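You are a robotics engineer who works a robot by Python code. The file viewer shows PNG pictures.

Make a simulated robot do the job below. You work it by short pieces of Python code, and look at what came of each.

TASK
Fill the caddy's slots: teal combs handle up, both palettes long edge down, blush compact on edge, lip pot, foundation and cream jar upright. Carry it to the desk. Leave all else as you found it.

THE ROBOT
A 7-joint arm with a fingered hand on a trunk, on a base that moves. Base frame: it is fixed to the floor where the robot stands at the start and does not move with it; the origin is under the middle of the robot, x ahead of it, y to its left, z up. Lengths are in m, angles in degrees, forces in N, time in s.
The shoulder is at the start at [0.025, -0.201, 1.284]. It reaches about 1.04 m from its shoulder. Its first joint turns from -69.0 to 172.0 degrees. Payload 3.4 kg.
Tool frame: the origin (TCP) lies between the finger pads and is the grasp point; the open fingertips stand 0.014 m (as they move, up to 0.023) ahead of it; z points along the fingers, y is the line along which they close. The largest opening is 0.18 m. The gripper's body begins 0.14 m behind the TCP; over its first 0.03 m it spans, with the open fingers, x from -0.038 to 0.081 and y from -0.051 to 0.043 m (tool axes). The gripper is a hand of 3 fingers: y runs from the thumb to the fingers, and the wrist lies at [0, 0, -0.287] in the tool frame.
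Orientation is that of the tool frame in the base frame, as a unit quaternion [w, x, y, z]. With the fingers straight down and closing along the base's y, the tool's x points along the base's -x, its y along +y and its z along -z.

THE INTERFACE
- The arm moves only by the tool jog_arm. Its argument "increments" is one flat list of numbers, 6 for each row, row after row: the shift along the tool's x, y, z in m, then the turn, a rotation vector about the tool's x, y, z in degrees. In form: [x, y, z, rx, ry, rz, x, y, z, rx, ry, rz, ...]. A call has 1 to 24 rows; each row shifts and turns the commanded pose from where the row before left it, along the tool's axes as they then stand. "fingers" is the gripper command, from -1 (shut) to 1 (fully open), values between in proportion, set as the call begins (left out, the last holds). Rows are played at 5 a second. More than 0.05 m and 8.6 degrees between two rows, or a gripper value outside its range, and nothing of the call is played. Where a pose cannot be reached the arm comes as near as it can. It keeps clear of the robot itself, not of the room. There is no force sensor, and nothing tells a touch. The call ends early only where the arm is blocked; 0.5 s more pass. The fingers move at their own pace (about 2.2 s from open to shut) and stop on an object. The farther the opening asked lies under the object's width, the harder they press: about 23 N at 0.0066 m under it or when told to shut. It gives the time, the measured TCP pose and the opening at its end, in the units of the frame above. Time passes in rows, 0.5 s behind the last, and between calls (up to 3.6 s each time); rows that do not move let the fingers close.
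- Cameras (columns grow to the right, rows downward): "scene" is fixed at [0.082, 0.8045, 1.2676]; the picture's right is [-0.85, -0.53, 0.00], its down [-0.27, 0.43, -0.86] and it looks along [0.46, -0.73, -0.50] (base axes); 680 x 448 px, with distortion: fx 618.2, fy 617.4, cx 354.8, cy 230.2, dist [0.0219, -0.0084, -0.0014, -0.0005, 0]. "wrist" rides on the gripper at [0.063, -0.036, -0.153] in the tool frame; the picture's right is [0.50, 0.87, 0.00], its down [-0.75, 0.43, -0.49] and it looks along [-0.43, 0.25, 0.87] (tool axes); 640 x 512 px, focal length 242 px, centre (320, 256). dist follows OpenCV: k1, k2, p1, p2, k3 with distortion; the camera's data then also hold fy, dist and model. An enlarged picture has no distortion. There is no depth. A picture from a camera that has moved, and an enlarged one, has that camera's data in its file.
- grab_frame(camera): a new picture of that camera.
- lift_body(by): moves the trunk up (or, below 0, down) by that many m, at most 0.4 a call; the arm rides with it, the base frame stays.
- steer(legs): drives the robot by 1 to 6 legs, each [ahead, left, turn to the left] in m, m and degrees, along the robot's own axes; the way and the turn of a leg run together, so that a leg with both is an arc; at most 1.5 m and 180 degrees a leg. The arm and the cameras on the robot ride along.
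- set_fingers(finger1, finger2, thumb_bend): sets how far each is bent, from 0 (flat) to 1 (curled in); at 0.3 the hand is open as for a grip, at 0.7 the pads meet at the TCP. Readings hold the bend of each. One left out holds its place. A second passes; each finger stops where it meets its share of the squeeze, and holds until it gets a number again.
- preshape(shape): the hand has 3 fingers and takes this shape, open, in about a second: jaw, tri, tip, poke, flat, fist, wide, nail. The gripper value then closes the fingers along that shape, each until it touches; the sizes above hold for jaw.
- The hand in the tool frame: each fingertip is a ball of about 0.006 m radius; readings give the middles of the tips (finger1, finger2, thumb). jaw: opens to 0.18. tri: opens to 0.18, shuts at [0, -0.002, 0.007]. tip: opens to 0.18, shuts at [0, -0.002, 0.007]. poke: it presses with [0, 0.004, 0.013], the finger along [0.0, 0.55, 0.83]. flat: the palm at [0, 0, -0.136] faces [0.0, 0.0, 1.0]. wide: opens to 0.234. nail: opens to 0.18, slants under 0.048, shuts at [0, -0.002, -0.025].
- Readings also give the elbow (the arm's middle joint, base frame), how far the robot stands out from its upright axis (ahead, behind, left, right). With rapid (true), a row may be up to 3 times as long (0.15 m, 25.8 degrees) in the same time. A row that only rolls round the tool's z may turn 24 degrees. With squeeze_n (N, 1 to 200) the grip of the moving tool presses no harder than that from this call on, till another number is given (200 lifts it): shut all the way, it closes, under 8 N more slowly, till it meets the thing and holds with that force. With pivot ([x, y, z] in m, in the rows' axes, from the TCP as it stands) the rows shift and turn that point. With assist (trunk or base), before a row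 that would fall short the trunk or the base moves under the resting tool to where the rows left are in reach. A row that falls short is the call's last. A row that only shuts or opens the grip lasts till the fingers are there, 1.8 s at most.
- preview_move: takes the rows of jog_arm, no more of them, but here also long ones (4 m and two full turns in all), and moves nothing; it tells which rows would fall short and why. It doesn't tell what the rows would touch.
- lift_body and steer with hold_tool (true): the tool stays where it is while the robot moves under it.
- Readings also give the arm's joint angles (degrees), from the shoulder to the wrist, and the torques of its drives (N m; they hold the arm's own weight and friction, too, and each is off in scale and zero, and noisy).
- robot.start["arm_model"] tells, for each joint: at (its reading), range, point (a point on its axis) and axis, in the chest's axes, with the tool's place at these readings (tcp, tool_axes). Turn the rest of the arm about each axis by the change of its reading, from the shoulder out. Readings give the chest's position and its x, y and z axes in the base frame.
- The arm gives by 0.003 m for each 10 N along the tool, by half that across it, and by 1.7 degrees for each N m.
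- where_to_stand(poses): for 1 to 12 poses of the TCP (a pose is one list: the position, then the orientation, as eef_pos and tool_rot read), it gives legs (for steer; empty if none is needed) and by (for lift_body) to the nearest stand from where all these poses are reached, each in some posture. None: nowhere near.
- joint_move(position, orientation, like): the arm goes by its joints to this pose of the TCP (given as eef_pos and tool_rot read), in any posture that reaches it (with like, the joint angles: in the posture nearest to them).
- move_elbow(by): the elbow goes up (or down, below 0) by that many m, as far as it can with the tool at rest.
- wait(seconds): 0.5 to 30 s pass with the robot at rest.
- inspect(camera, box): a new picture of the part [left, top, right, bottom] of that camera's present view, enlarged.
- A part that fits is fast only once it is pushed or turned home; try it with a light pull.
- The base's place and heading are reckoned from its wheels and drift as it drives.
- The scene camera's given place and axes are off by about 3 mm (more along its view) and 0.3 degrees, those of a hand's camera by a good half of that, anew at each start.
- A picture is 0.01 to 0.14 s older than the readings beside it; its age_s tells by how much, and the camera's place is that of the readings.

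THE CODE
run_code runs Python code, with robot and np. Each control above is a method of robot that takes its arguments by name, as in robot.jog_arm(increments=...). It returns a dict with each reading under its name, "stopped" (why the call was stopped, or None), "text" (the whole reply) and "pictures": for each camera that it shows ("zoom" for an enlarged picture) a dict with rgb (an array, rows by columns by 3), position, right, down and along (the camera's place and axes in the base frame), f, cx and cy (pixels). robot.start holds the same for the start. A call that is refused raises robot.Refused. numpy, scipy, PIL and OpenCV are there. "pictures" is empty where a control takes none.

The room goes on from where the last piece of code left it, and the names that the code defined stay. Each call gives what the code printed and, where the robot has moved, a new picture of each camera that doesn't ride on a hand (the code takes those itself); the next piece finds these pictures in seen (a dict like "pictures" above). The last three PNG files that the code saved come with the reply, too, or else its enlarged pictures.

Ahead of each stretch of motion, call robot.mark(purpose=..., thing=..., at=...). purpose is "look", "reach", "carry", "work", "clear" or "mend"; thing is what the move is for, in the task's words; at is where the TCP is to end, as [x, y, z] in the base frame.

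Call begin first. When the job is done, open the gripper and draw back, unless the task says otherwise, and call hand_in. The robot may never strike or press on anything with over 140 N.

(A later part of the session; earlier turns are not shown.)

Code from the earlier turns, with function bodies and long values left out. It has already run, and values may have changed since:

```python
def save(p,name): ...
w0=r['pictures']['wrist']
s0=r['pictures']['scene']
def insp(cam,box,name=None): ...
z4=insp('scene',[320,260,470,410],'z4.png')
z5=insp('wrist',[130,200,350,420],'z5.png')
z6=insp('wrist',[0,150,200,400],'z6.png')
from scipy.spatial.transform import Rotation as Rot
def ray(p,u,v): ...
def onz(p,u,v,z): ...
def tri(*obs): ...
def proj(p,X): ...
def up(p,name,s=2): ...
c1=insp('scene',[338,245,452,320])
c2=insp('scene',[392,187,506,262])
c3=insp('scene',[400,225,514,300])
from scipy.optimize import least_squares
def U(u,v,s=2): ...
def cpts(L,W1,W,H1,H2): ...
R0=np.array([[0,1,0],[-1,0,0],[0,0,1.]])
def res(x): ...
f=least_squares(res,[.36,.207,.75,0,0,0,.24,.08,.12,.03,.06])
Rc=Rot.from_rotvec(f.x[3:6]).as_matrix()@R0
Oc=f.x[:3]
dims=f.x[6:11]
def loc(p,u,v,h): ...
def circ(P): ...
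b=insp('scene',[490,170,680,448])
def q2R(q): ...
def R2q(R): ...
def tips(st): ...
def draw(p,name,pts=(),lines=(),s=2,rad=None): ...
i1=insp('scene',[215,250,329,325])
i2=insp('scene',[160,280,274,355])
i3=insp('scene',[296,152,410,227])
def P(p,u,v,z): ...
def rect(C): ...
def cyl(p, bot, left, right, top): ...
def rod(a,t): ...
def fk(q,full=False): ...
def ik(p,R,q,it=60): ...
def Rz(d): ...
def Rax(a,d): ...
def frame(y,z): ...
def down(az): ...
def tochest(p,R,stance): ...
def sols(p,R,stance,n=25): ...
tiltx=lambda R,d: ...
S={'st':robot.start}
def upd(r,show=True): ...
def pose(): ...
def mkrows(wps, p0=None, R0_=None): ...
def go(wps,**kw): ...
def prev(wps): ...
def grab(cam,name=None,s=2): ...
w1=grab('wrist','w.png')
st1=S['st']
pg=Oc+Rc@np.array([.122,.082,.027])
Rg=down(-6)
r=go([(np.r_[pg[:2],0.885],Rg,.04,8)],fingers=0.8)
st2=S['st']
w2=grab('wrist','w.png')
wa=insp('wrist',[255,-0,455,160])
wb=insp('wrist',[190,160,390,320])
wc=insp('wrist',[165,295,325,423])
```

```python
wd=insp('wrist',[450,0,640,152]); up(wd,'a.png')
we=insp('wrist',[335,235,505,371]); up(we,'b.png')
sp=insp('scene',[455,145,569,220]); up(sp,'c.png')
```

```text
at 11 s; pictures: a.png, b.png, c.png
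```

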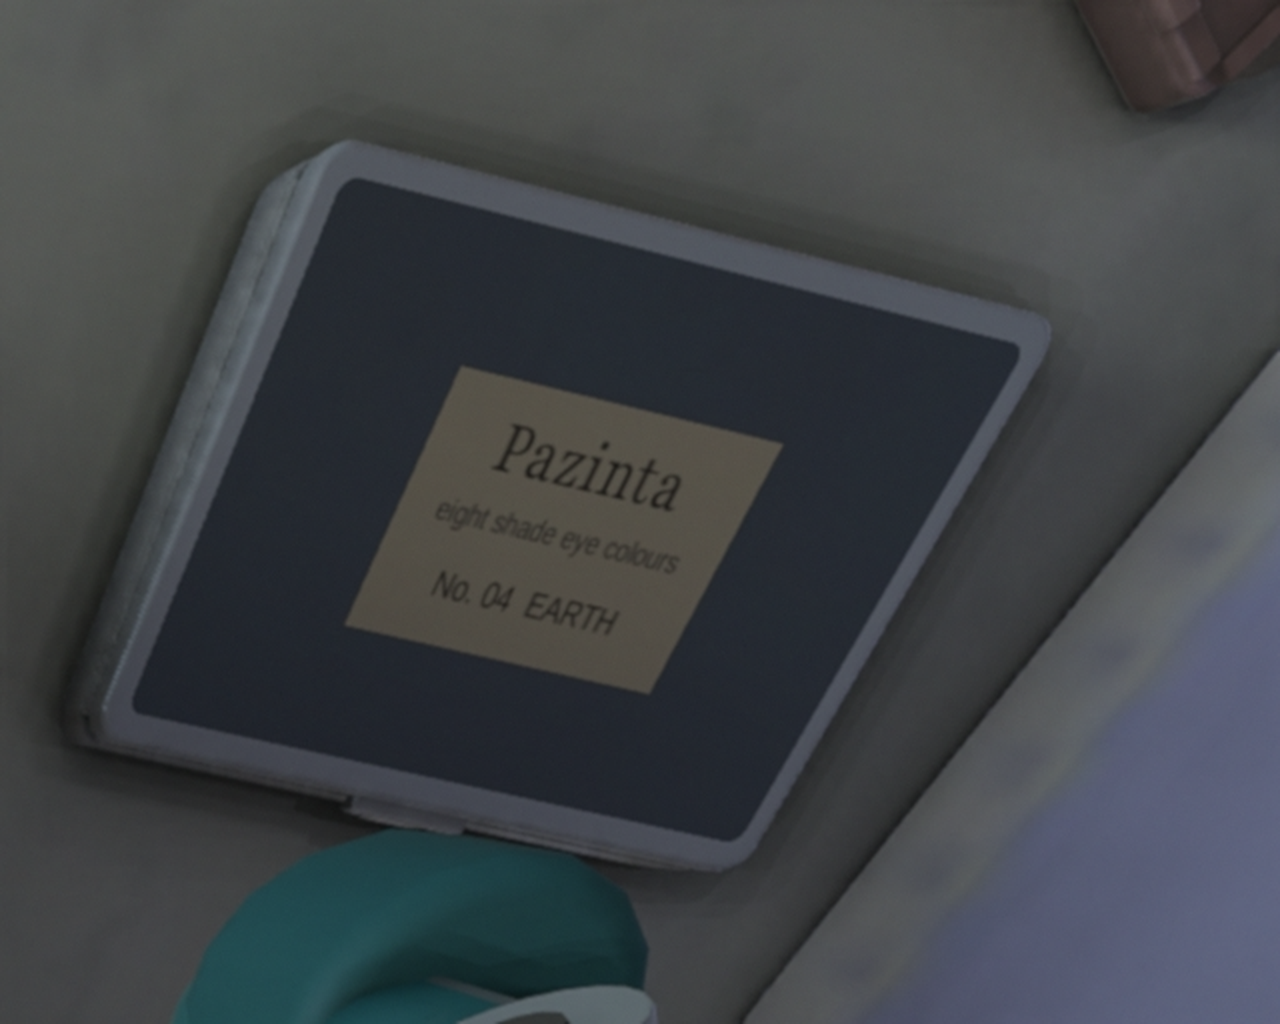

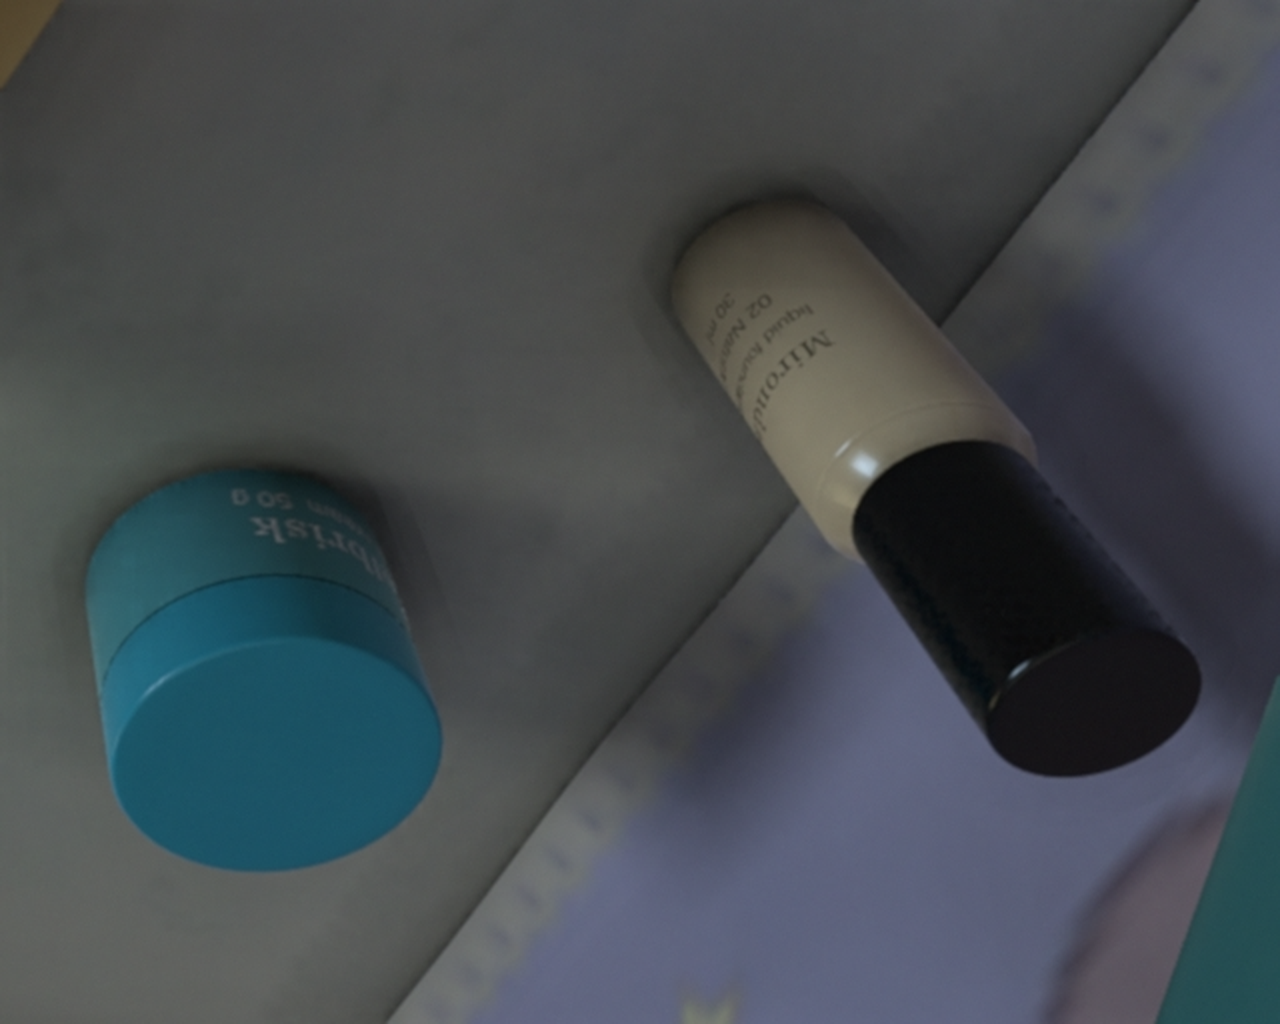

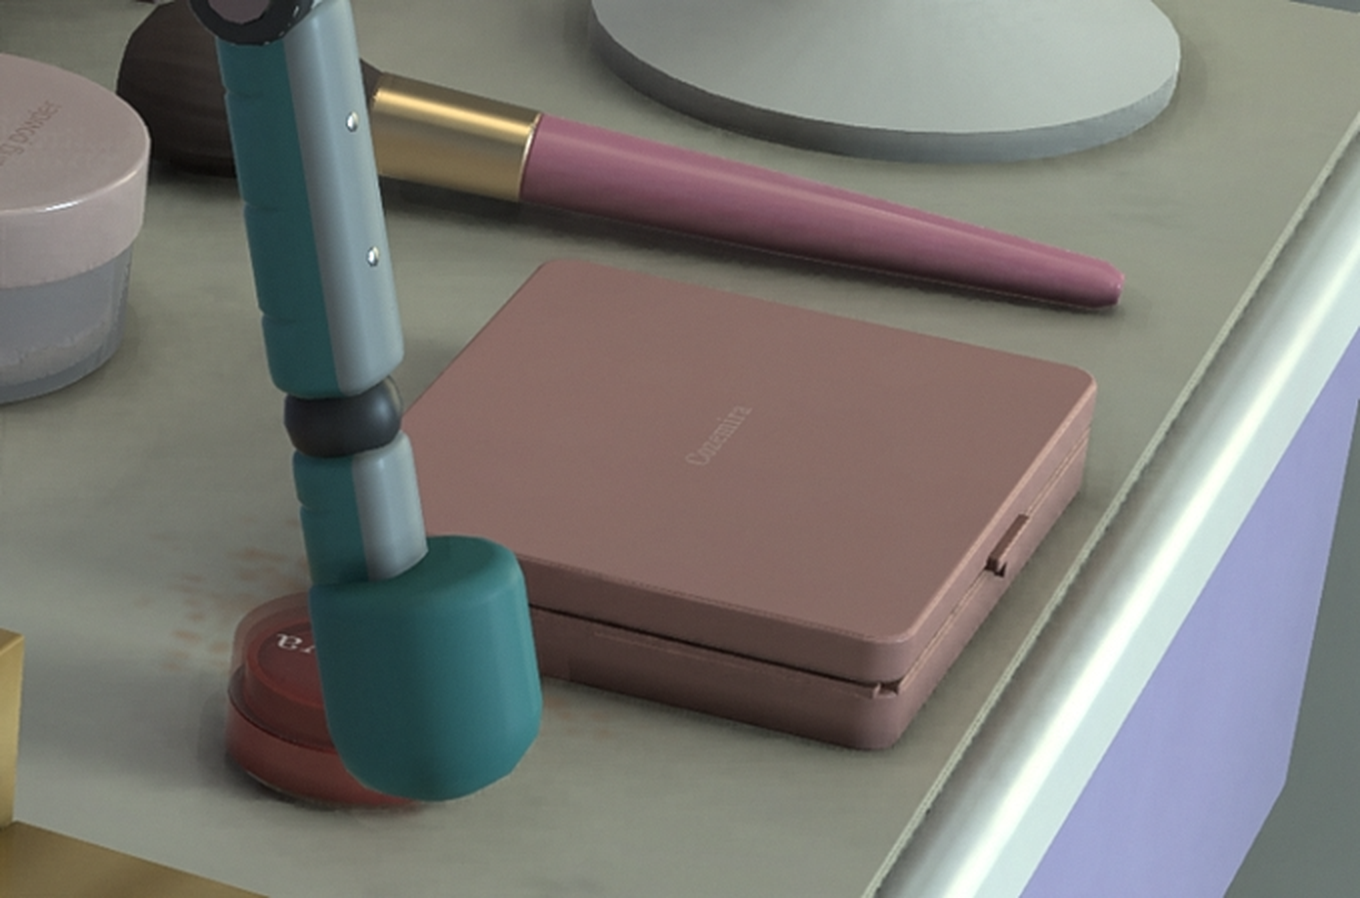

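```python
ha=insp('scene',[325,85,520,215]); up(ha,'a.png')
hb=insp('wrist',[460,110,640,254]); up(hb,'b.png')
hc=insp('wrist',[0,110,180,254]); up(hc,'c.png')
hd=insp('wrist',[268,330,372,450])
print(proj(ha,tips(st2))*2)
```

```text
[[ 156.3017  742.4327]
 [ 684.4032  437.3716]
 [1157.1417  804.9343]]
at 11 s; pictures: a.png, b.png, c.png
```

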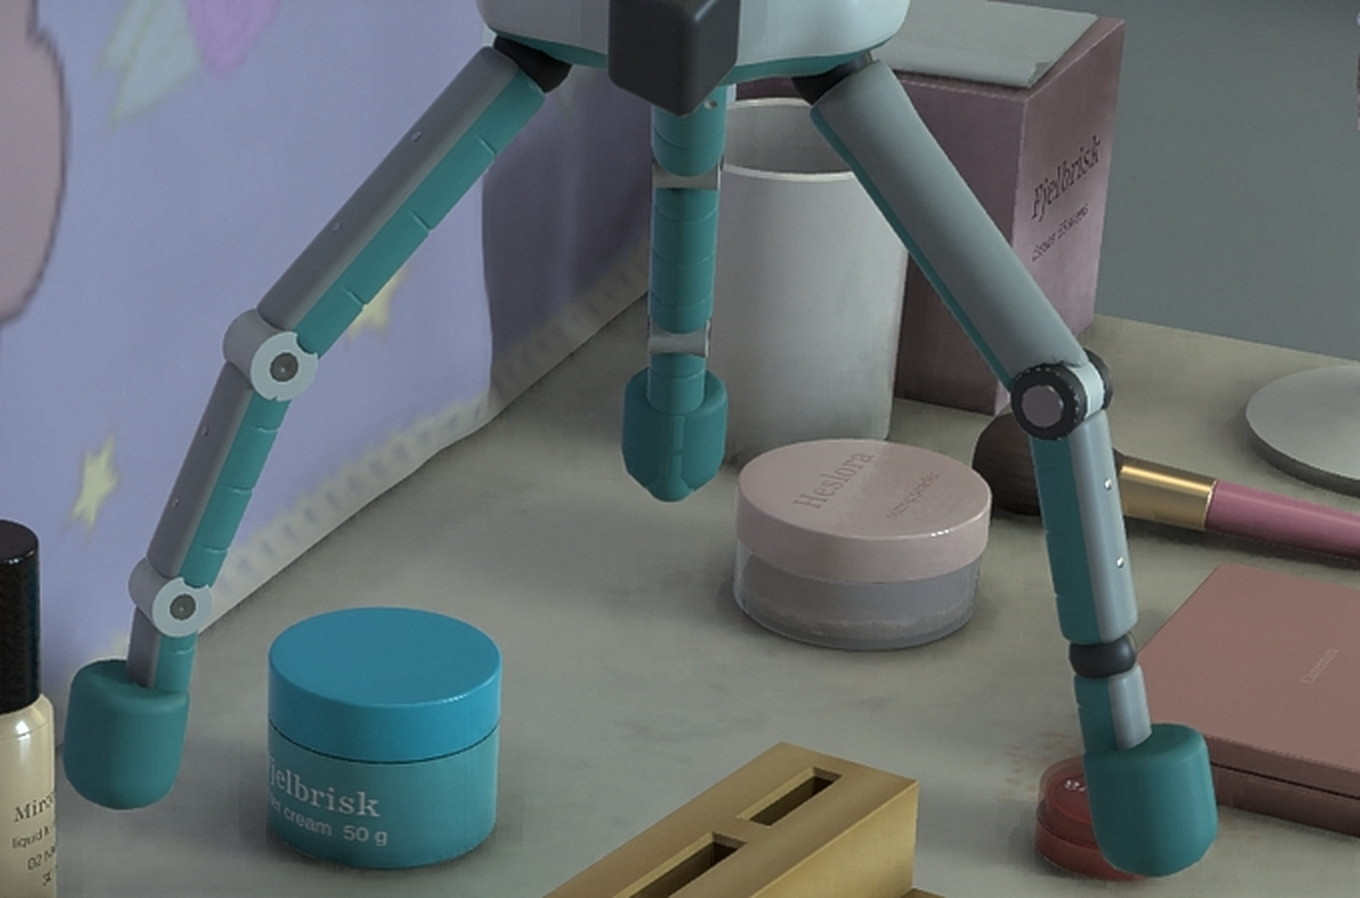

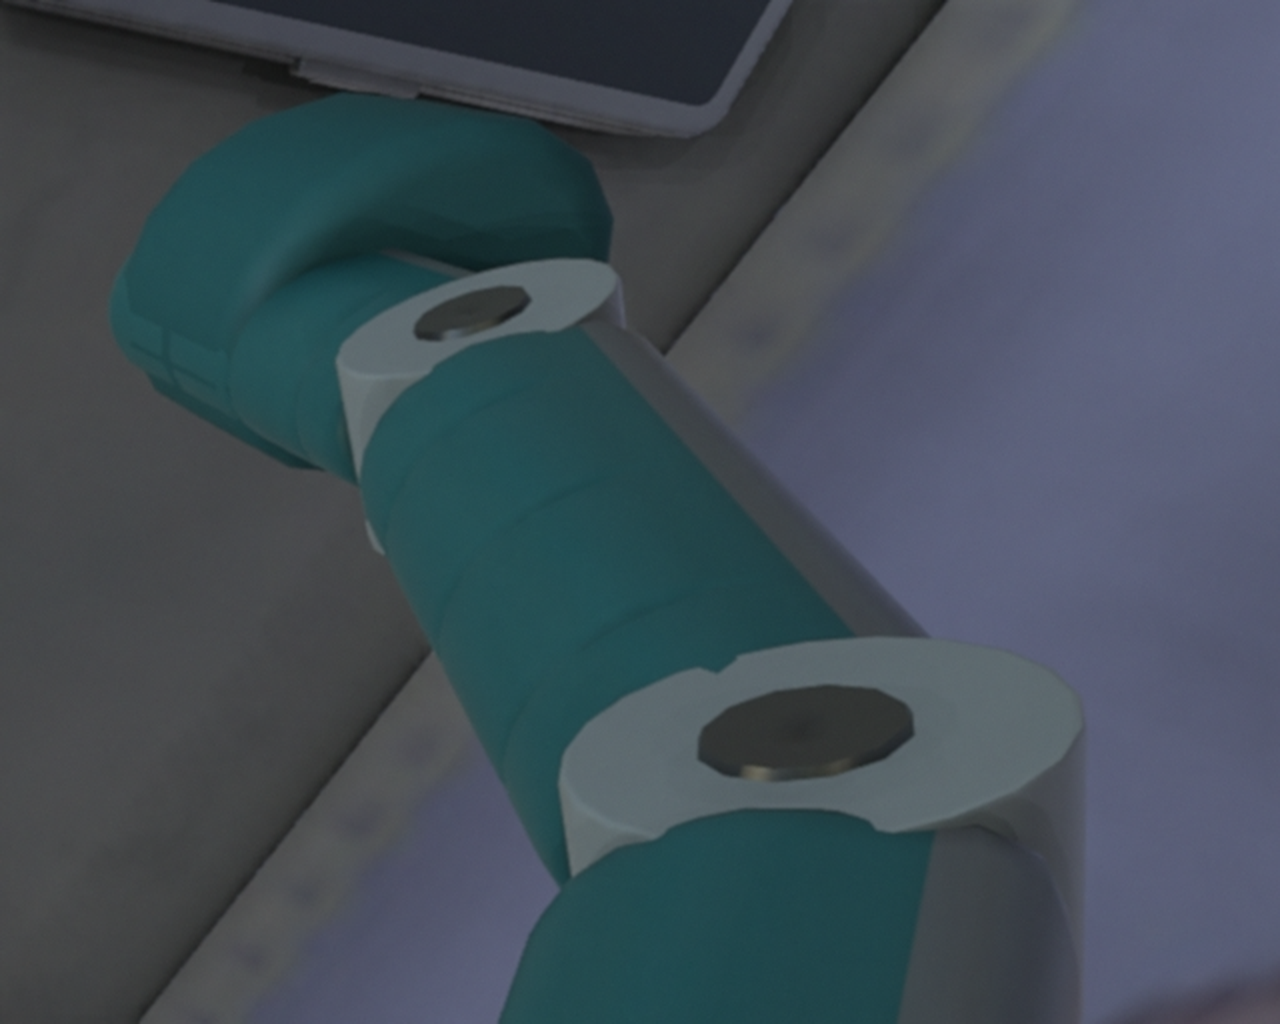

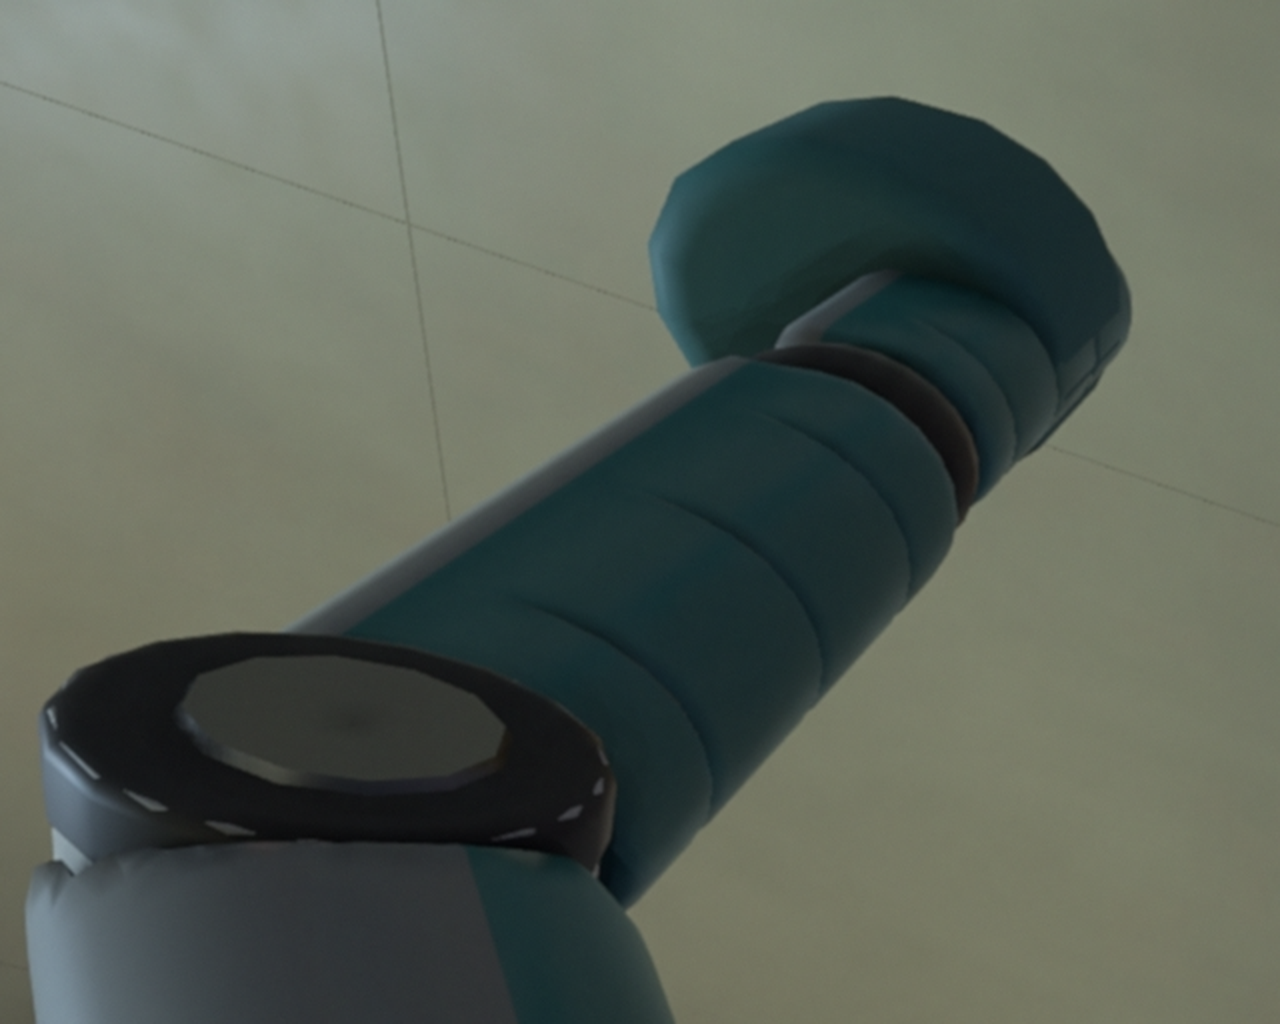

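```python
def U(u,v,s=2): return ((u+.5)/s,(v+.5)/s)
CAL={'s':np.zeros(6),'w':np.zeros(6)}
def kind(p): return 's' if np.linalg.norm(np.array(p['position'])-[0.082,0.8045,1.2676])<0.002 else 'w'
def cal(p,c=None,extra=None):
    c=CAL[kind(p)] if c is None else c
    if extra is not None: c=c+extra
    R=np.c_[p['right'],p['down'],p['along']];u_,_,v_=np.linalg.svd(R);R=u_@v_
    q=dict(p);q['position']=np.array(p['position'])+R@c[:3];R=R@Rot.from_rotvec(c[3:]).as_matrix()
    q['right'],q['down'],q['along']=R.T;return q
OBS=[]
def add(p,d,s=2):
    for k,(u,v) in d.items(): OBS.append((p,k,*U(u,v,s)))
add(wa,dict(sh_nf=(385,116),sh_nb=(524,224),sh_ff=(143,690),sh_fb=(265,767),lo_nf=(677,347),lo_nb=(798,437),bk_nf=(967,477),bk_nb=(1133,606),nm1=(868,429),nm2=(946,389),nb2=(1188,597)))
add(wb,dict(lo_ff=(689,104),lo_fb=(791,160),bk_ff=(858,321),bk_fb=(997,399),c1_nf=(854,418),c1_nb=(909,443),c1_ff=(682,688),c1_fb=(733,713),c2_nf=(656,737),c2_nb=(702,755),c2_ff=(574,868),c2_fb=(615,886),fft=(76,594),fm1=(497,772),fm2=(474,865),fb2=(663,942)))
add(c1,dict(sh_nb=(717,522),sh_nf=(856,577),sh_fb=(1040,271),sh_ff=(1170,321),lo_nb=(424,403),lo_nf=(551,455),lo_fb=(944,25),lo_ff=(1063,67),bk_nb=(138,93),bk_nf=(310,157),nfb=(932,881),nft=(936,648),nm1=(342,405),nm0=(341,631),nm2=(335,195),nb2=(79,96),nb0=(92,525)))
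add(c2,dict(bk_fb=(77,404),bk_ff=(234,457),c1_nb=(178,381),c1_nf=(243,401),c1_fb=(420,223),c1_ff=(482,241),c2_nb=(462,197),c2_nf=(518,212),c2_fb=(594,110),c2_ff=(645,124),fb2=(539,66),fm2=(774,134),fm1=(766,320)))
add(c3,dict(ffb=(1194,238)))
add(i1,dict(L1=(823,484),L2=(466,412),L3=(567,287),L4=(916,353)));add(wd,dict(L1=(461,365),L2=(784,444),L3=(650,694),L4=(345,625)))
add(ha,dict(H1=(284,368),H2=(183,606),H3=(1042,406)));add(hb,dict(H1=(803,731),H2=(472,312)));add(hc,dict(H3=(350,719)))
def cmodel(d):
    L,W1,W,H1,H2=d[:5];M=cpts(L,W1,W,H1,H2)
    for i,(n,h) in enumerate([('sh',H1),('lo',H1),('bk',H2),('c1',H2),('c2',H2)]):
        a0,a1,b0,b1=d[5+4*i:9+4*i]
        M.update({n+'_nf':(a0,b0,h),n+'_nb':(a0,b1,h),n+'_ff':(a1,b0,h),n+'_fb':(a1,b1,h)})
    return M
D0=np.r_[dims,.006,.072,.0146,.033,.006,.1143,.056,.074,.0047,.123,.0897,.1143,.136,.1927,.097,.107,.2027,.2362,.098,.106]
free=['L1','L2','L3','L4','H1','H2','H3']
X0=np.ravel([tri(*[(p,u,v) for p,k,u,v in OBS if k==n])[0] for n in free])
def res(x):
    cs,cw=x[:6],x[6:12];R=Rot.from_rotvec(x[15:18]).as_matrix()@R0;M={k:x[12:15]+R@np.array(v) for k,v in cmodel(x[18:43]).items()}
    for i,n in enumerate(free): M[n]=x[43+3*i:46+3*i]
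    r=[];cache={}
    for p,k,u,v in OBS:
        if id(p) not in cache: cache[id(p)]=cal(p,cs if kind(p)=='s' else cw)
        r+=list((proj(cache[id(p)],M[k])[0]-(u,v))/1.0)
    r+=list(cs/[.004,.004,.006,.006,.006,.006])+list(cw/[.002,.002,.002,.003,.003,.003])
    r+=[(M[n][2]-M['L1'][2])/.0002 for n in ('L2','L3','L4')]
    return np.array(r)
f=least_squares(res,np.r_[np.zeros(12),f.x[:6],D0,X0],x_scale=.01,loss='soft_l1')
x=f.x;print('rms',f.fun.std(),np.abs(f.fun).max());print('scene',x[:3]*1e3,np.degrees(x[3:6]),'wrist',x[6:9]*1e3,np.degrees(x[9:12]))
print('caddy',x[12:15],np.degrees(x[15:18]),x[18:23]);print(x[23:43].reshape(5,4));print(x[43:].reshape(-1,3))
CAL['s'],CAL['w']=x[:6].copy(),x[6:12].copy();Oc=x[12:15].copy();Rc=Rot.from_rotvec(x[15:18]).as_matrix()@R0;CD=x[18:43].copy()
for k in ('nfb','nb0','ffb','fb0'):print(k,Oc+Rc@np.array(cmodel(CD)[k]))
p_,R_=pose();Hh=(x[55:].reshape(-1,3)-p_)@R_;print(Hh,Hh[:2]@Rz(30))
draw(cal(hd),'a.png',tips(st2),rad=.006);draw(cal(ha),'b.png',tips(st2),rad=.006)
```

```text
rms 0.6553505217097473 2.42499895650451
scene [ 2.3196 -1.044  -0.9951] [ 0.4398  0.0842 -0.1587] wrist [ 0.5071 -0.226   0.1886] [ 0.0528 -0.024   0.0417]
caddy [0.3537 0.2135 0.7655] [ 0.3182  1.9786 -6.0447] [0.2409 0.081  0.1182 0.0312 0.0591]
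[[0.0059 0.0708 0.0143 0.0326]
 [0.0056 0.1125 0.0553 0.073 ]
 [0.0045 0.1213 0.0885 0.1129]
 [0.1341 0.1902 0.0959 0.1055]
 [0.2003 0.2331 0.0966 0.1049]]
[[0.5333 0.262  0.7715]
 [0.5776 0.273  0.7716]
 [0.5845 0.2461 0.7715]
 [0.5404 0.235  0.7716]
 [0.4693 0.1564 0.9736]
 [0.4815 0.1722 0.9276]
 [0.3407 0.1    0.9746]]
nfb [0.3537 0.2135 0.7655]
nb0 [0.4712 0.2011 0.7614]
ffb [ 0.3283 -0.026   0.7646]
fb0 [ 0.4458 -0.0385  0.7605]
[[ 0.0777  0.0355 -0.0886]
 [ 0.0948  0.046  -0.0426]
 [ 0.0086 -0.0868 -0.0898]] [[ 0.085  -0.0081 -0.0886]
 [ 0.1051 -0.0076 -0.0426]]
at 11 s; pictures: a.png, b.png
```

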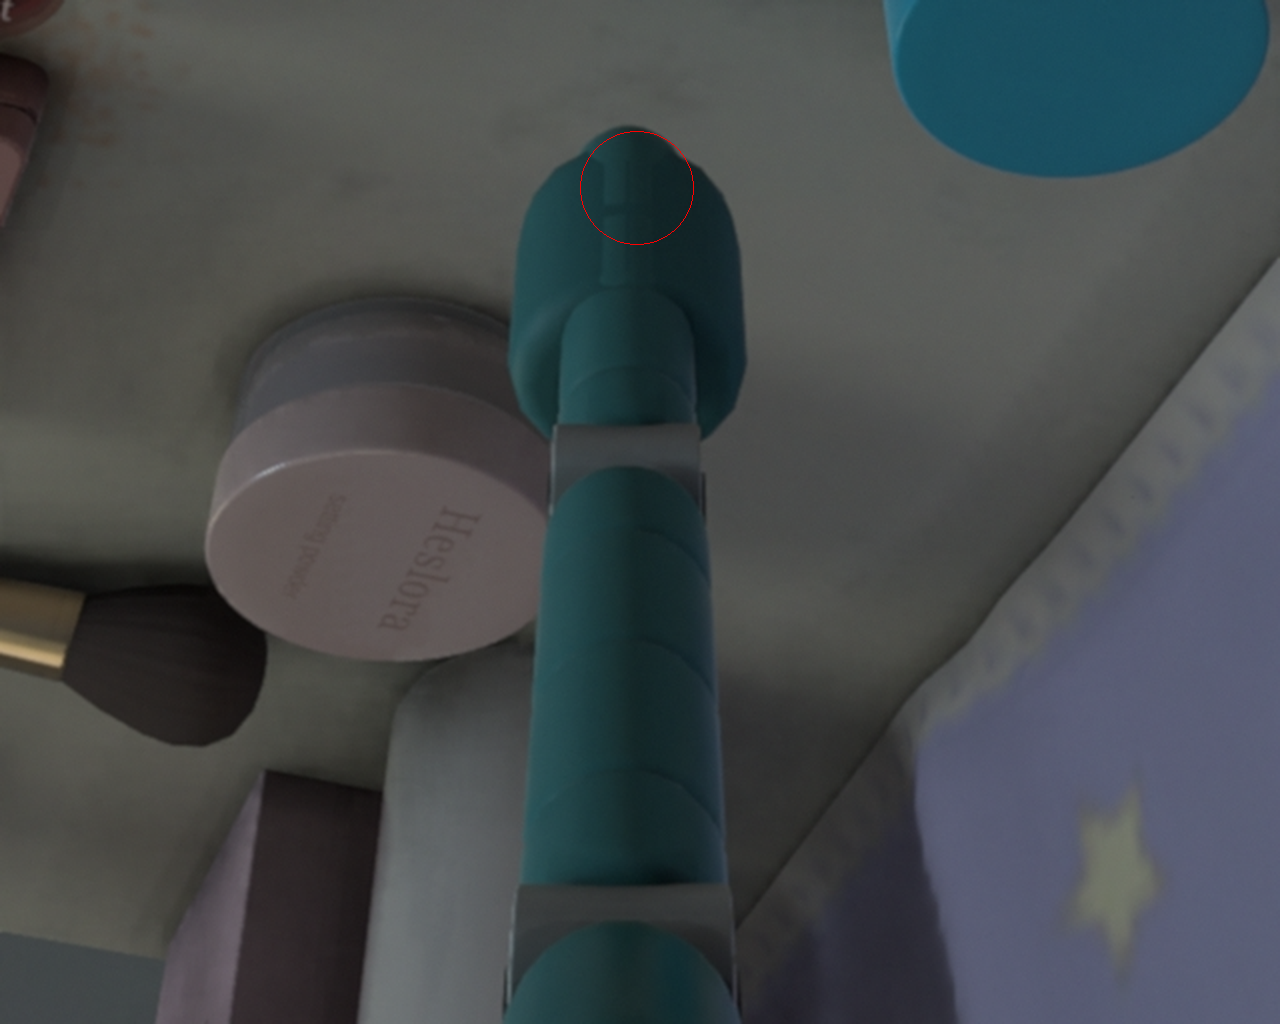

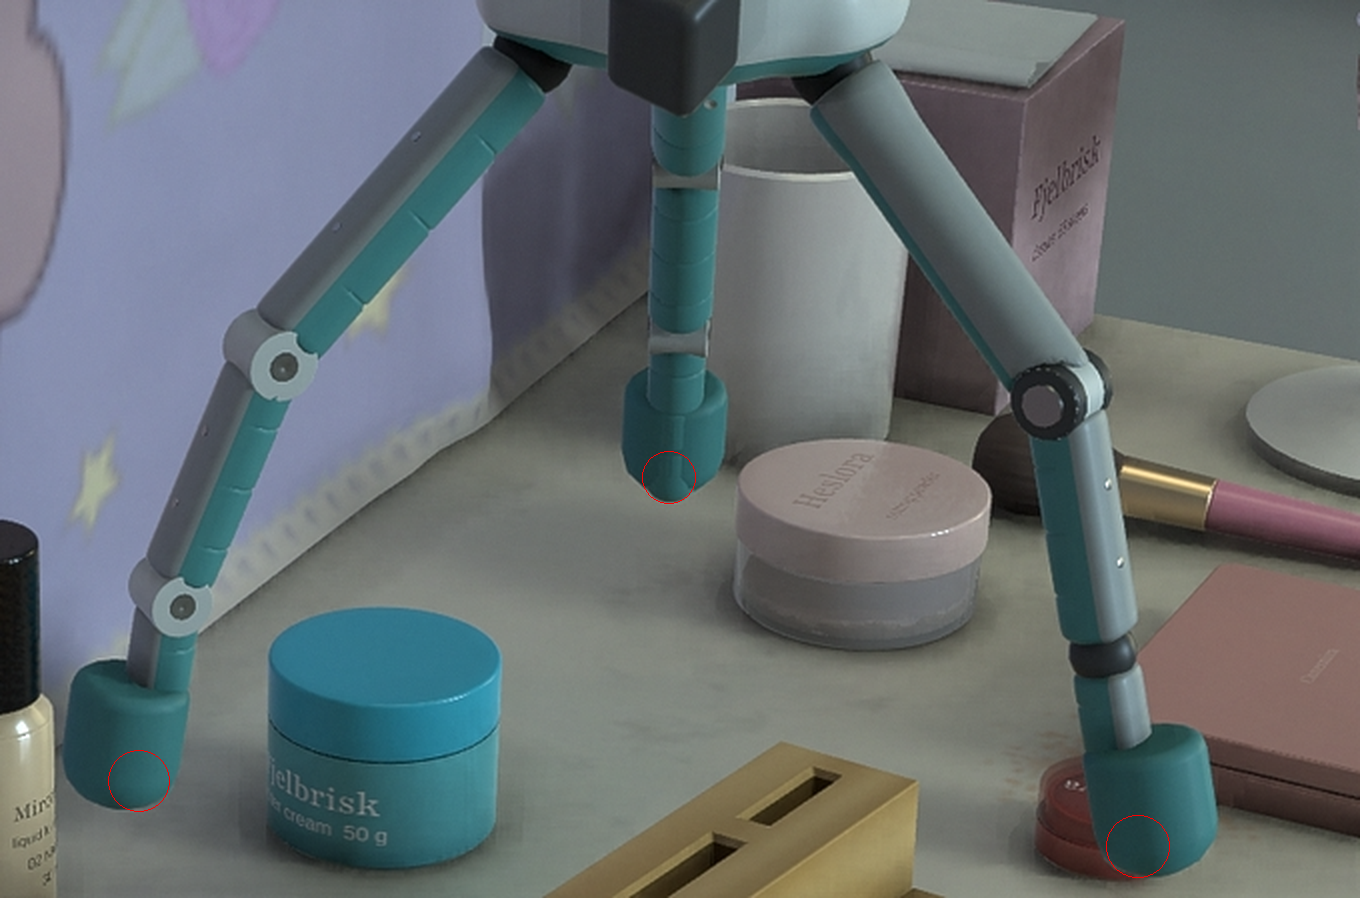

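```python
def T(*o): return tri(*[(cal(p),*(U(u,v,s))) for p,u,v,s in o])
print('tail tip',T((z4,143,403,1),(z5,453,300,1)),T((z4,143,403,1),(w1,596,659,2)))
print('tooth',T((z4,335,230,1),(z5,268,208,1)))
M=cmodel(CD)
for p,n in ((z5,'a.png'),(z6,'b.png')):
    draw(cal(p),n,[Oc+Rc@np.array(v) for v in M.values()]+[x[43+3*i:46+3*i] for i in range(4)])
```

```text
tail tip (array([0.3773, 0.3808, 0.7571]), np.float64(0.0003096874306410288)) (array([0.3771, 0.3816, 0.7585]), np.float64(0.00023691331171381866))
tooth (array([0.3644, 0.2539, 0.758 ]), np.float64(0.0003744563822286983))
at 11 s; pictures: a.png, b.png
```

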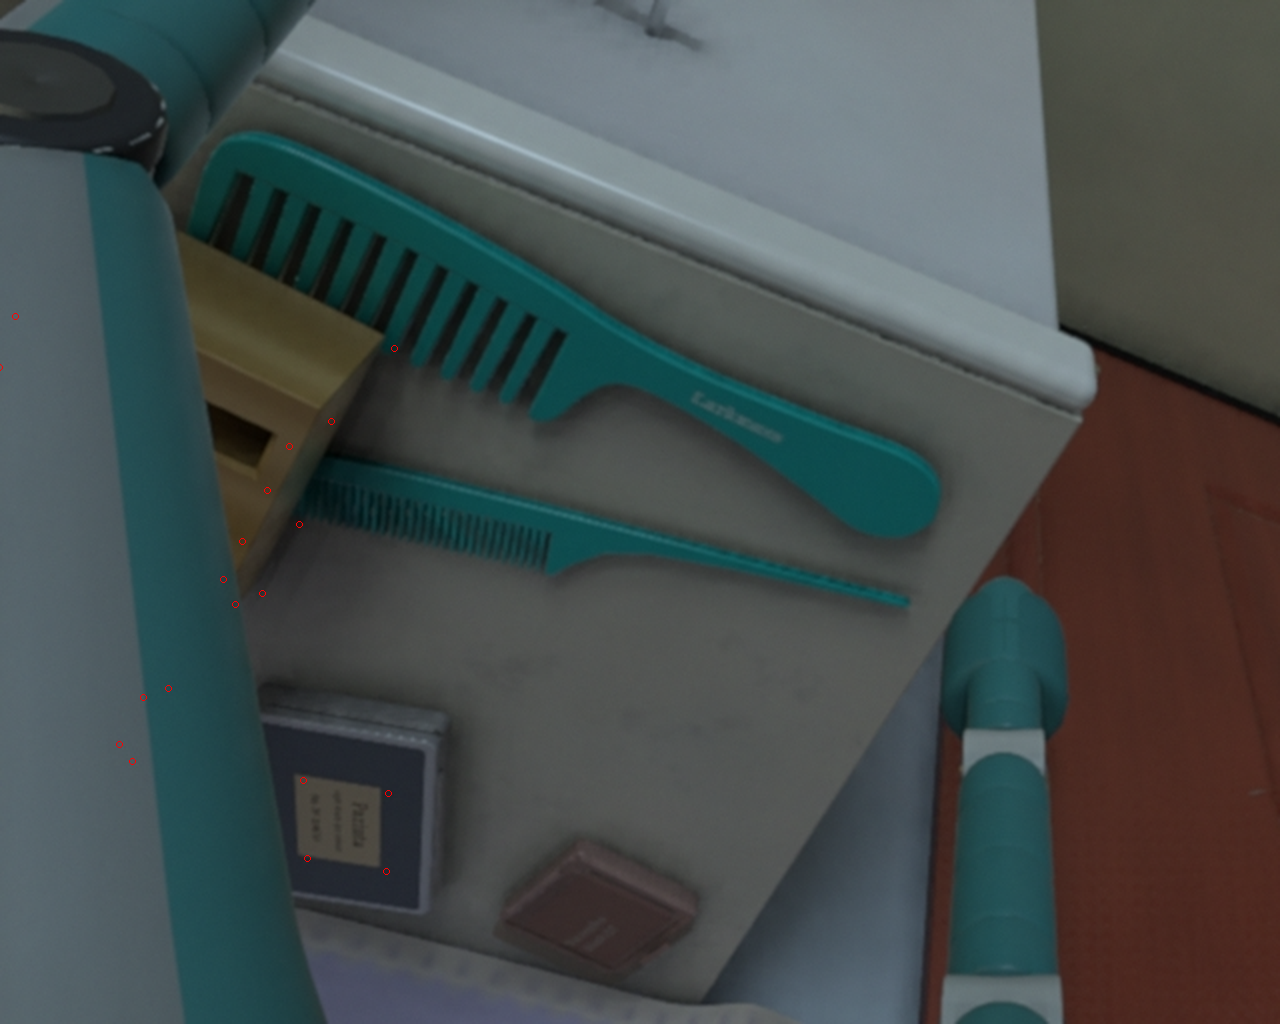

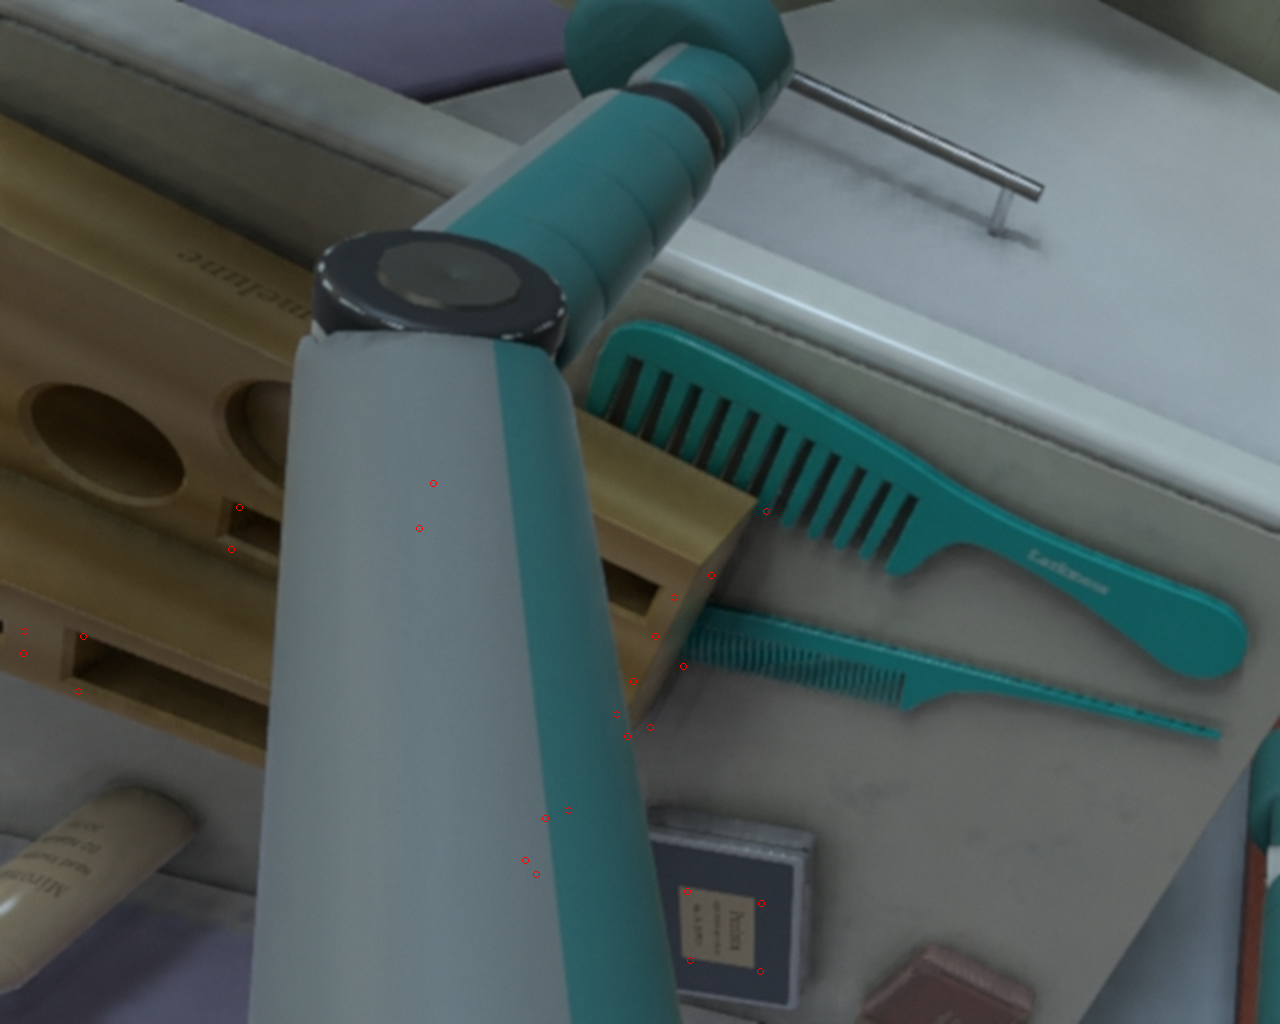

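```python
for w,s in ((w0,robot.start),(w1,st1),(w2,st2),(hd,st2)):
    R=q2R(s['tool_rot']);print(R.T@(w['position']-np.array(s['eef_pos'])),R.T@w['right'],R.T@w['along'])
r=robot.grab_frame(camera='wrist');print([k for k in r], r.get('eef_pos'))
add(z5,dict(L1=(381,786),L2=(379,867),L3=(299,856),L4=(295,773),nfb=(384,335),sh_nf=(277,432),sh_nb=(258,479)))
add(z6,dict(nfb=(756,499),nft=(697,563),sh_nf=(663,585),sh_nb=(646,620),sh_ff=(224,496),sh_fb=(215,536),bk_ff=(65,626),bk_fb=(61,679)))
add(hd,dict(F2=(628,183)));add(ha,dict(F2=(672,476)))
F2=tips(st2)[1]
def res(x):
    cs,cw=x[:6],x[6:12];R=Rot.from_rotvec(x[15:18]).as_matrix()@R0;M={k:x[12:15]+R@np.array(v) for k,v in cmodel(x[18:43]).items()}
    for i,n in enumerate(free): M[n]=x[43+3*i:46+3*i]
    M['F2']=F2+x[70:73];e0=x[64:70]
    r=[];cache={}
    for p,k,u,v in OBS:
        if id(p) not in cache: cache[id(p)]=cal(p,cs if kind(p)=='s' else cw,e0 if (p is z5 or p is z6) else None)
        r+=list((proj(cache[id(p)],M[k])[0]-(u,v))/1.0)
    r+=list(cs/[.004,.004,.006,.006,.006,.006])+list(cw/[.002,.002,.003,.004,.004,.004])+list(e0/[.001,.001,.001,.002,.002,.002])+list(x[70:73]/.0005)
    r+=[(M[n][2]-M['L1'][2])/.0002 for n in ('L2','L3','L4')]
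    return np.array(r)
f=least_squares(res,np.r_[x[:64],np.zeros(9)],x_scale=.01)
x=f.x;print('rms',f.fun.std(),np.abs(f.fun).max());print('scene',x[:3]*1e3,np.degrees(x[3:6]),'wrist',x[6:9]*1e3,np.degrees(x[9:12]),'e0',x[64:67]*1e3,np.degrees(x[67:70]),x[70:]*1e3)
print('caddy',x[12:15],np.degrees(x[15:18]),x[18:23]);print(x[23:43].reshape(5,4));print(x[43:64].reshape(-1,3))
print('sd',np.sqrt(np.diag(np.linalg.inv(f.jac.T@f.jac)))[:23]*1e3)
CAL['s'],CAL['w']=x[:6].copy(),x[6:12].copy();Oc=x[12:15].copy();Rc=Rot.from_rotvec(x[15:18]).as_matrix()@R0;CD=x[18:43].copy()
for k in ('nfb','nb0','ffb','fb0'):print(k,Oc+Rc@np.array(cmodel(CD)[k]))
p_,R_=pose();Hh=(x[55:64].reshape(-1,3)-p_)@R_;print(Hh,Hh[:2]@Rz(30))
```

```text
[ 0.0631 -0.0371 -0.1532] [0.4986 0.8669 0.0016] [-0.427   0.244   0.8707]
[ 0.0626 -0.038  -0.1531] [0.5009 0.8655 0.0004] [-0.4262  0.2462  0.8704]
[ 0.0622 -0.0355 -0.1519] [ 0.4982  0.8671 -0.001 ] [-0.4252  0.2451  0.8713]
[ 0.0622 -0.0355 -0.1519] [ 0.4982  0.8671 -0.001 ] [-0.4252  0.2451  0.8713]
['stopped', 'text', 'taken', 'pictures'] None
rms 7.774765489536934 60.160387417027266
scene [ 1.9516  1.264  -0.4913] [ 0.3522  0.3277 -1.9516] wrist [0.5709 0.6687 4.2304] [-0.3029 -0.647  -1.1619] e0 [-1.4574 -6.571  17.1348] [-0.5203 -0.0672  1.3177] [-0.8434 -0.7116  0.0988]
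caddy [0.3492 0.2075 0.7617] [-0.8321  3.4158 -5.4805] [0.2414 0.0815 0.119  0.0318 0.059 ]
[[0.0053 0.0764 0.0151 0.0334]
 [0.0061 0.113  0.0557 0.0735]
 [0.0049 0.1199 0.0888 0.1133]
 [0.1353 0.1914 0.0968 0.1064]
 [0.2016 0.2343 0.0975 0.1058]]
[[0.5297 0.2582 0.7628]
 [0.5738 0.2698 0.7626]
 [0.5811 0.243  0.7627]
 [0.5371 0.2311 0.763 ]
 [0.4707 0.1541 0.9681]
 [0.4817 0.1695 0.9217]
 [0.3427 0.0969 0.9744]]
sd [2.198  1.9431 2.877  1.98   2.1893 2.1257 0.6208 0.6629 0.9708 1.8233 2.0186 2.329  0.7884 0.7384 1.2846 2.23   2.4819 2.4581 0.9277 0.3401 0.4754 0.2072
 0.2823]
nfb [0.3492 0.2075 0.7617]
nb0 [0.4675 0.196  0.7547]
ffb [ 0.3263 -0.0329  0.7659]
fb0 [ 0.4445 -0.0443  0.7589]
[[ 0.0755  0.0372 -0.0831]
 [ 0.0921  0.0464 -0.0367]
 [ 0.0058 -0.0845 -0.0895]] [[ 0.084  -0.0056 -0.0831]
 [ 0.103  -0.0059 -0.0367]]
at 11 s; pictures: none, as the robot has not moved
```

```python
OBS=[(p,{'sh_ff':'lo_ff','sh_fb':'lo_fb'}.get(k,k) if p is z6 else k,u,v) for p,k,u,v in OBS]
f=least_squares(res,x,x_scale=.01)
x=f.x;print('rms',f.fun.std(),np.abs(f.fun).max());print('scene',x[:3]*1e3,np.degrees(x[3:6]),'wrist',x[6:9]*1e3,np.degrees(x[9:12]),'e0',x[64:67]*1e3,np.degrees(x[67:70]),x[70:]*1e3)
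print('caddy',x[12:15],np.degrees(x[15:18]),x[18:23]);print(x[23:43].reshape(5,4));print(x[43:64].reshape(-1,3))
CAL['s'],CAL['w']=x[:6].copy(),x[6:12].copy();Oc=x[12:15].copy();Rc=Rot.from_rotvec(x[15:18]).as_matrix()@R0;CD=x[18:43].copy()
for k in ('nfb','nb0','ffb','fb0'):print(k,Oc+Rc@np.array(cmodel(CD)[k]))
p_,R_=pose();Hh=(x[55:64].reshape(-1,3)-p_)@R_;print(Hh,Hh[:2]@Rz(30))
rr=f.fun[:2*len(OBS)].reshape(-1,2)
print([(o[1],r.round(1).tolist()) for o,r in zip(OBS,rr) if np.abs(r).max()>1.5])
```

```text
rms 0.6624499755163453 2.3360247195045076
scene [ 3.7537 -0.345  -3.3788] [ 0.4373 -0.046  -0.2021] wrist [0.6372 1.6242 2.2649] [ 0.1565  0.0725 -0.0558] e0 [-0.0005  0.6647  0.4941] [-0.0075 -0.0185  0.0743] [-0.1203 -0.1809 -0.0111]
caddy [0.3545 0.2119 0.7629] [ 0.305   1.9713 -5.9262] [0.2421 0.0814 0.1188 0.0314 0.0595]
[[0.0058 0.0712 0.0144 0.0327]
 [0.0056 0.1131 0.0556 0.0734]
 [0.0045 0.122  0.089  0.1135]
 [0.1349 0.1912 0.0965 0.1061]
 [0.2014 0.2343 0.0971 0.1055]]
[[0.5351 0.2612 0.7691]
 [0.5796 0.2724 0.7692]
 [0.5867 0.2454 0.7692]
 [0.5422 0.234  0.7691]
 [0.471  0.1544 0.9722]
 [0.4833 0.1704 0.9259]
 [0.3416 0.0973 0.9733]]
nfb [0.3545 0.2119 0.7629]
nb0 [0.4727 0.1996 0.7588]
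ffb [ 0.3295 -0.0289  0.762 ]
fb0 [ 0.4477 -0.0412  0.7579]
[[ 0.0759  0.0374 -0.0872]
 [ 0.0932  0.0479 -0.0409]
 [ 0.0061 -0.0856 -0.0884]] [[ 0.0844 -0.0055 -0.0872]
 [ 0.1046 -0.0051 -0.0409]]
[('sh_nb', [-2.0, -0.9]), ('lo_nb', [-1.8, 0.5]), ('bk_nf', [1.6, -0.2]), ('nm1', [1.9, 0.8]), ('lo_fb', [-0.1, 1.5]), ('sh_fb', [-2.0, 0.1]), ('lo_fb', [-1.6, 0.1]), ('nft', [1.7, -0.0]), ('sh_nb', [-0.6, 2.3])]
at 11 s; pictures: none, as the robot has not moved
```

```python
ZT=0.7572
def P(p,u,v,z,s=2): return onz(cal(p),*U(u,v,s),z)
print('found top',T((i3,301,137,2),(we,1094,703,2)),'cream top',T((i3,999,336,2),(we,276,752,2)))
print('found',cyl(cal(i3),(318,862),(196,600),(430,600),(301,137)))
print('cream',cyl(cal(i3),(995,706),(796,440),(1198,440),(999,336)))
print('lip',cyl(cal(c2),(1105,306),(978,205),(1236,205),(1112,145)),P(wc,608,238,ZT+.018))
print('pink',rect([P(wc,u,v,ZT+.0195) for u,v in [(192,293),(668,412),(546,735),(124,637)]]),T((sp,716,437,2),(wc,381,536,2)))
print('navy',rect([P(wd,u,v,ZT+.012) for u,v in [(338,135),(1062,315),(742,875),(92,738)]]))
print('blush',rect([P(i2,u,v,ZT+.013) for u,v in [(578,645),(995,415),(695,195),(275,410)]]))
for n,pts in [('tail',[(143,403),(193,215),(245,122),(304,138),(212,245),(243,243)]),('wide',[(255,425),(222,395),(335,230),(368,272),(410,278),(528,150),(500,138),(305,405)])]:
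    print(n,[P(z4,u,v,ZT+.004,1)[:2] for u,v in pts])
print('powder',P(wc,1000,800,ZT+.035),'brush',P(wc,178,765,ZT+.004),P(wc,880,900,ZT+.012))
print('table front',[P(b,u,v,ZT) for u,v in [(333,853),(750,195)]])
# cloth hem: intersect the planes of its edge as seen by the two cameras
def plane(p,a,b_):
    o,d1=ray(cal(p),*U(*a));_,d2=ray(cal(p),*U(*b_));n=np.cross(d1,d2);return o,n/np.linalg.norm(n)
def hit(p,uv,pl):
    o,d=ray(cal(p),*U(*uv));return o+d*((pl[0]-o)@pl[1])/(d@pl[1])
pl=plane(i3,(0,820),(1070,0));print('hem',hit(we,(388,1023),pl),hit(we,(1197,0),pl))
pl=plane(i2,(0,530),(705,0));print('hem',hit(wd,(1279,352),pl),hit(wd,(745,1020),pl))
print('back corner',T((s0,146,334,1),(z5,700,1000,2)))
```

```text
found top (array([0.6192, 0.0465, 0.8617]), np.float64(0.0002442052762208787)) cream top (array([ 0.566 , -0.0547,  0.8051]), np.float64(0.00034226988940777044))
found (array([0.621 , 0.0443]), np.float64(0.03318014957674417), np.float64(0.10348370164692067))
cream (array([ 0.5699, -0.0609]), np.float64(0.060061222169193004), np.float64(0.044657858462806455))
lip (array([ 0.4031, -0.1477]), np.float64(0.03747384464683552), np.float64(0.015270432999697436)) [ 0.4012 -0.1409  0.7752]
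pink (array([ 0.3812, -0.2374,  0.7767]), np.float64(0.08999937677874728), np.float64(2.2869668648179857), np.float64(0.11070972983367282), np.float64(-87.88593532118335)) (array([ 0.3812, -0.2383,  0.7767]), np.float64(0.0005778444045698753))
navy (array([0.5605, 0.2528, 0.7692]), np.float64(0.10013209923858304), np.float64(14.489423622445182), np.float64(0.06358636413623528), np.float64(-75.46576961737159))
blush (array([0.5786, 0.3546, 0.7702]), np.float64(0.054982317023580404), np.float64(-101.48616768394892), np.float64(0.0575394764156007), np.float64(-12.250164522326665))
tail [array([0.3743, 0.3856]), array([0.4187, 0.2825]), array([0.4348, 0.2135]), array([0.4058, 0.2095]), array([0.4012, 0.2948]), array([0.3909, 0.2867])]
wide [array([0.3328, 0.3726]), array([0.3513, 0.3661]), array([0.3623, 0.2585]), array([0.3378, 0.2746]), array([0.3215, 0.2686]), array([0.316, 0.163]), array([0.3305, 0.1616]), array([0.3222, 0.3538])]
powder [ 0.5207 -0.2485  0.7922] brush [ 0.3535 -0.3645  0.7612] [ 0.5202 -0.3366  0.7692]
table front [array([0.2889, 0.3941, 0.7572]), array([ 0.3196, -0.0997,  0.7572])]
hem [ 0.6762 -0.1707  0.7522] [0.6442 0.1214 0.7655]
hem [0.6373 0.3105 0.7599] [0.6482 0.2254 0.7537]
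back corner (array([0.6392, 0.4165, 0.7516]), np.float64(0.0011307540900588559))
at 11 s; pictures: none, as the robot has not moved
```

```python
MP=np.array([.0629,-.0363,-.153]);_al=np.array([-.4255,.2457,.871]);_al/=np.linalg.norm(_al);_ri=np.array([.5,np.sqrt(.75),0]);_al-=_ri*(_al@_ri)
MR=np.c_[_ri,np.cross(_al,_ri),_al]
def toolpose(p):
    R=np.c_[p['right'],p['down'],p['along']];u_,_,v_=np.linalg.svd(R);R=u_@v_@MR.T;return np.array(p['position'])-R@MP,R
def pose():
    return toolpose(robot.grab_frame(camera='wrist')['pictures']['wrist'])
print(pose(),st2['eef_pos'])
pg=Oc+Rc@np.array([.121,.0813,.027]);Rg=frame(Rc[:,1],-Rc[:,2]);print(pg)
r=go([(pg+[0,0,.03],Rg,.03),(pg,Rg,.015)],fingers=0.72)
print(r['fingertips'])
w3=grab('wrist','w.png');st3=r
M=cmodel(CD);draw(cal(w3),'w.png',[Oc+Rc@np.array(v) for v in M.values()])
```

```text
(array([0.4271, 0.0817, 0.8839]), array([[ 0.1023,  0.9947,  0.0033],
       [ 0.9947, -0.1023, -0.002 ],
       [-0.0017,  0.0034, -1.    ]])) [0.4264, 0.0824, 0.8851]
[0.4238 0.083  0.7866]
t 12.1 stop None pos [0.423, 0.0835, 0.7883] w 0.2001 bend [0.23, 0.23, 0.31] q [62.4, 41.2, -77.7, 85.0, -109.2, 82.6, -130.9]
  err mm [-0.6295 -1.0419  1.3871] deg [-0.0524  0.0986 -0.0675]
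[[0.0933, 0.0544, 0.0008], [-0.0924, 0.0542, 0.0008], [0.0001, -0.1062, 0.0014]]
at 12 s; pictures: scene, w.png
```

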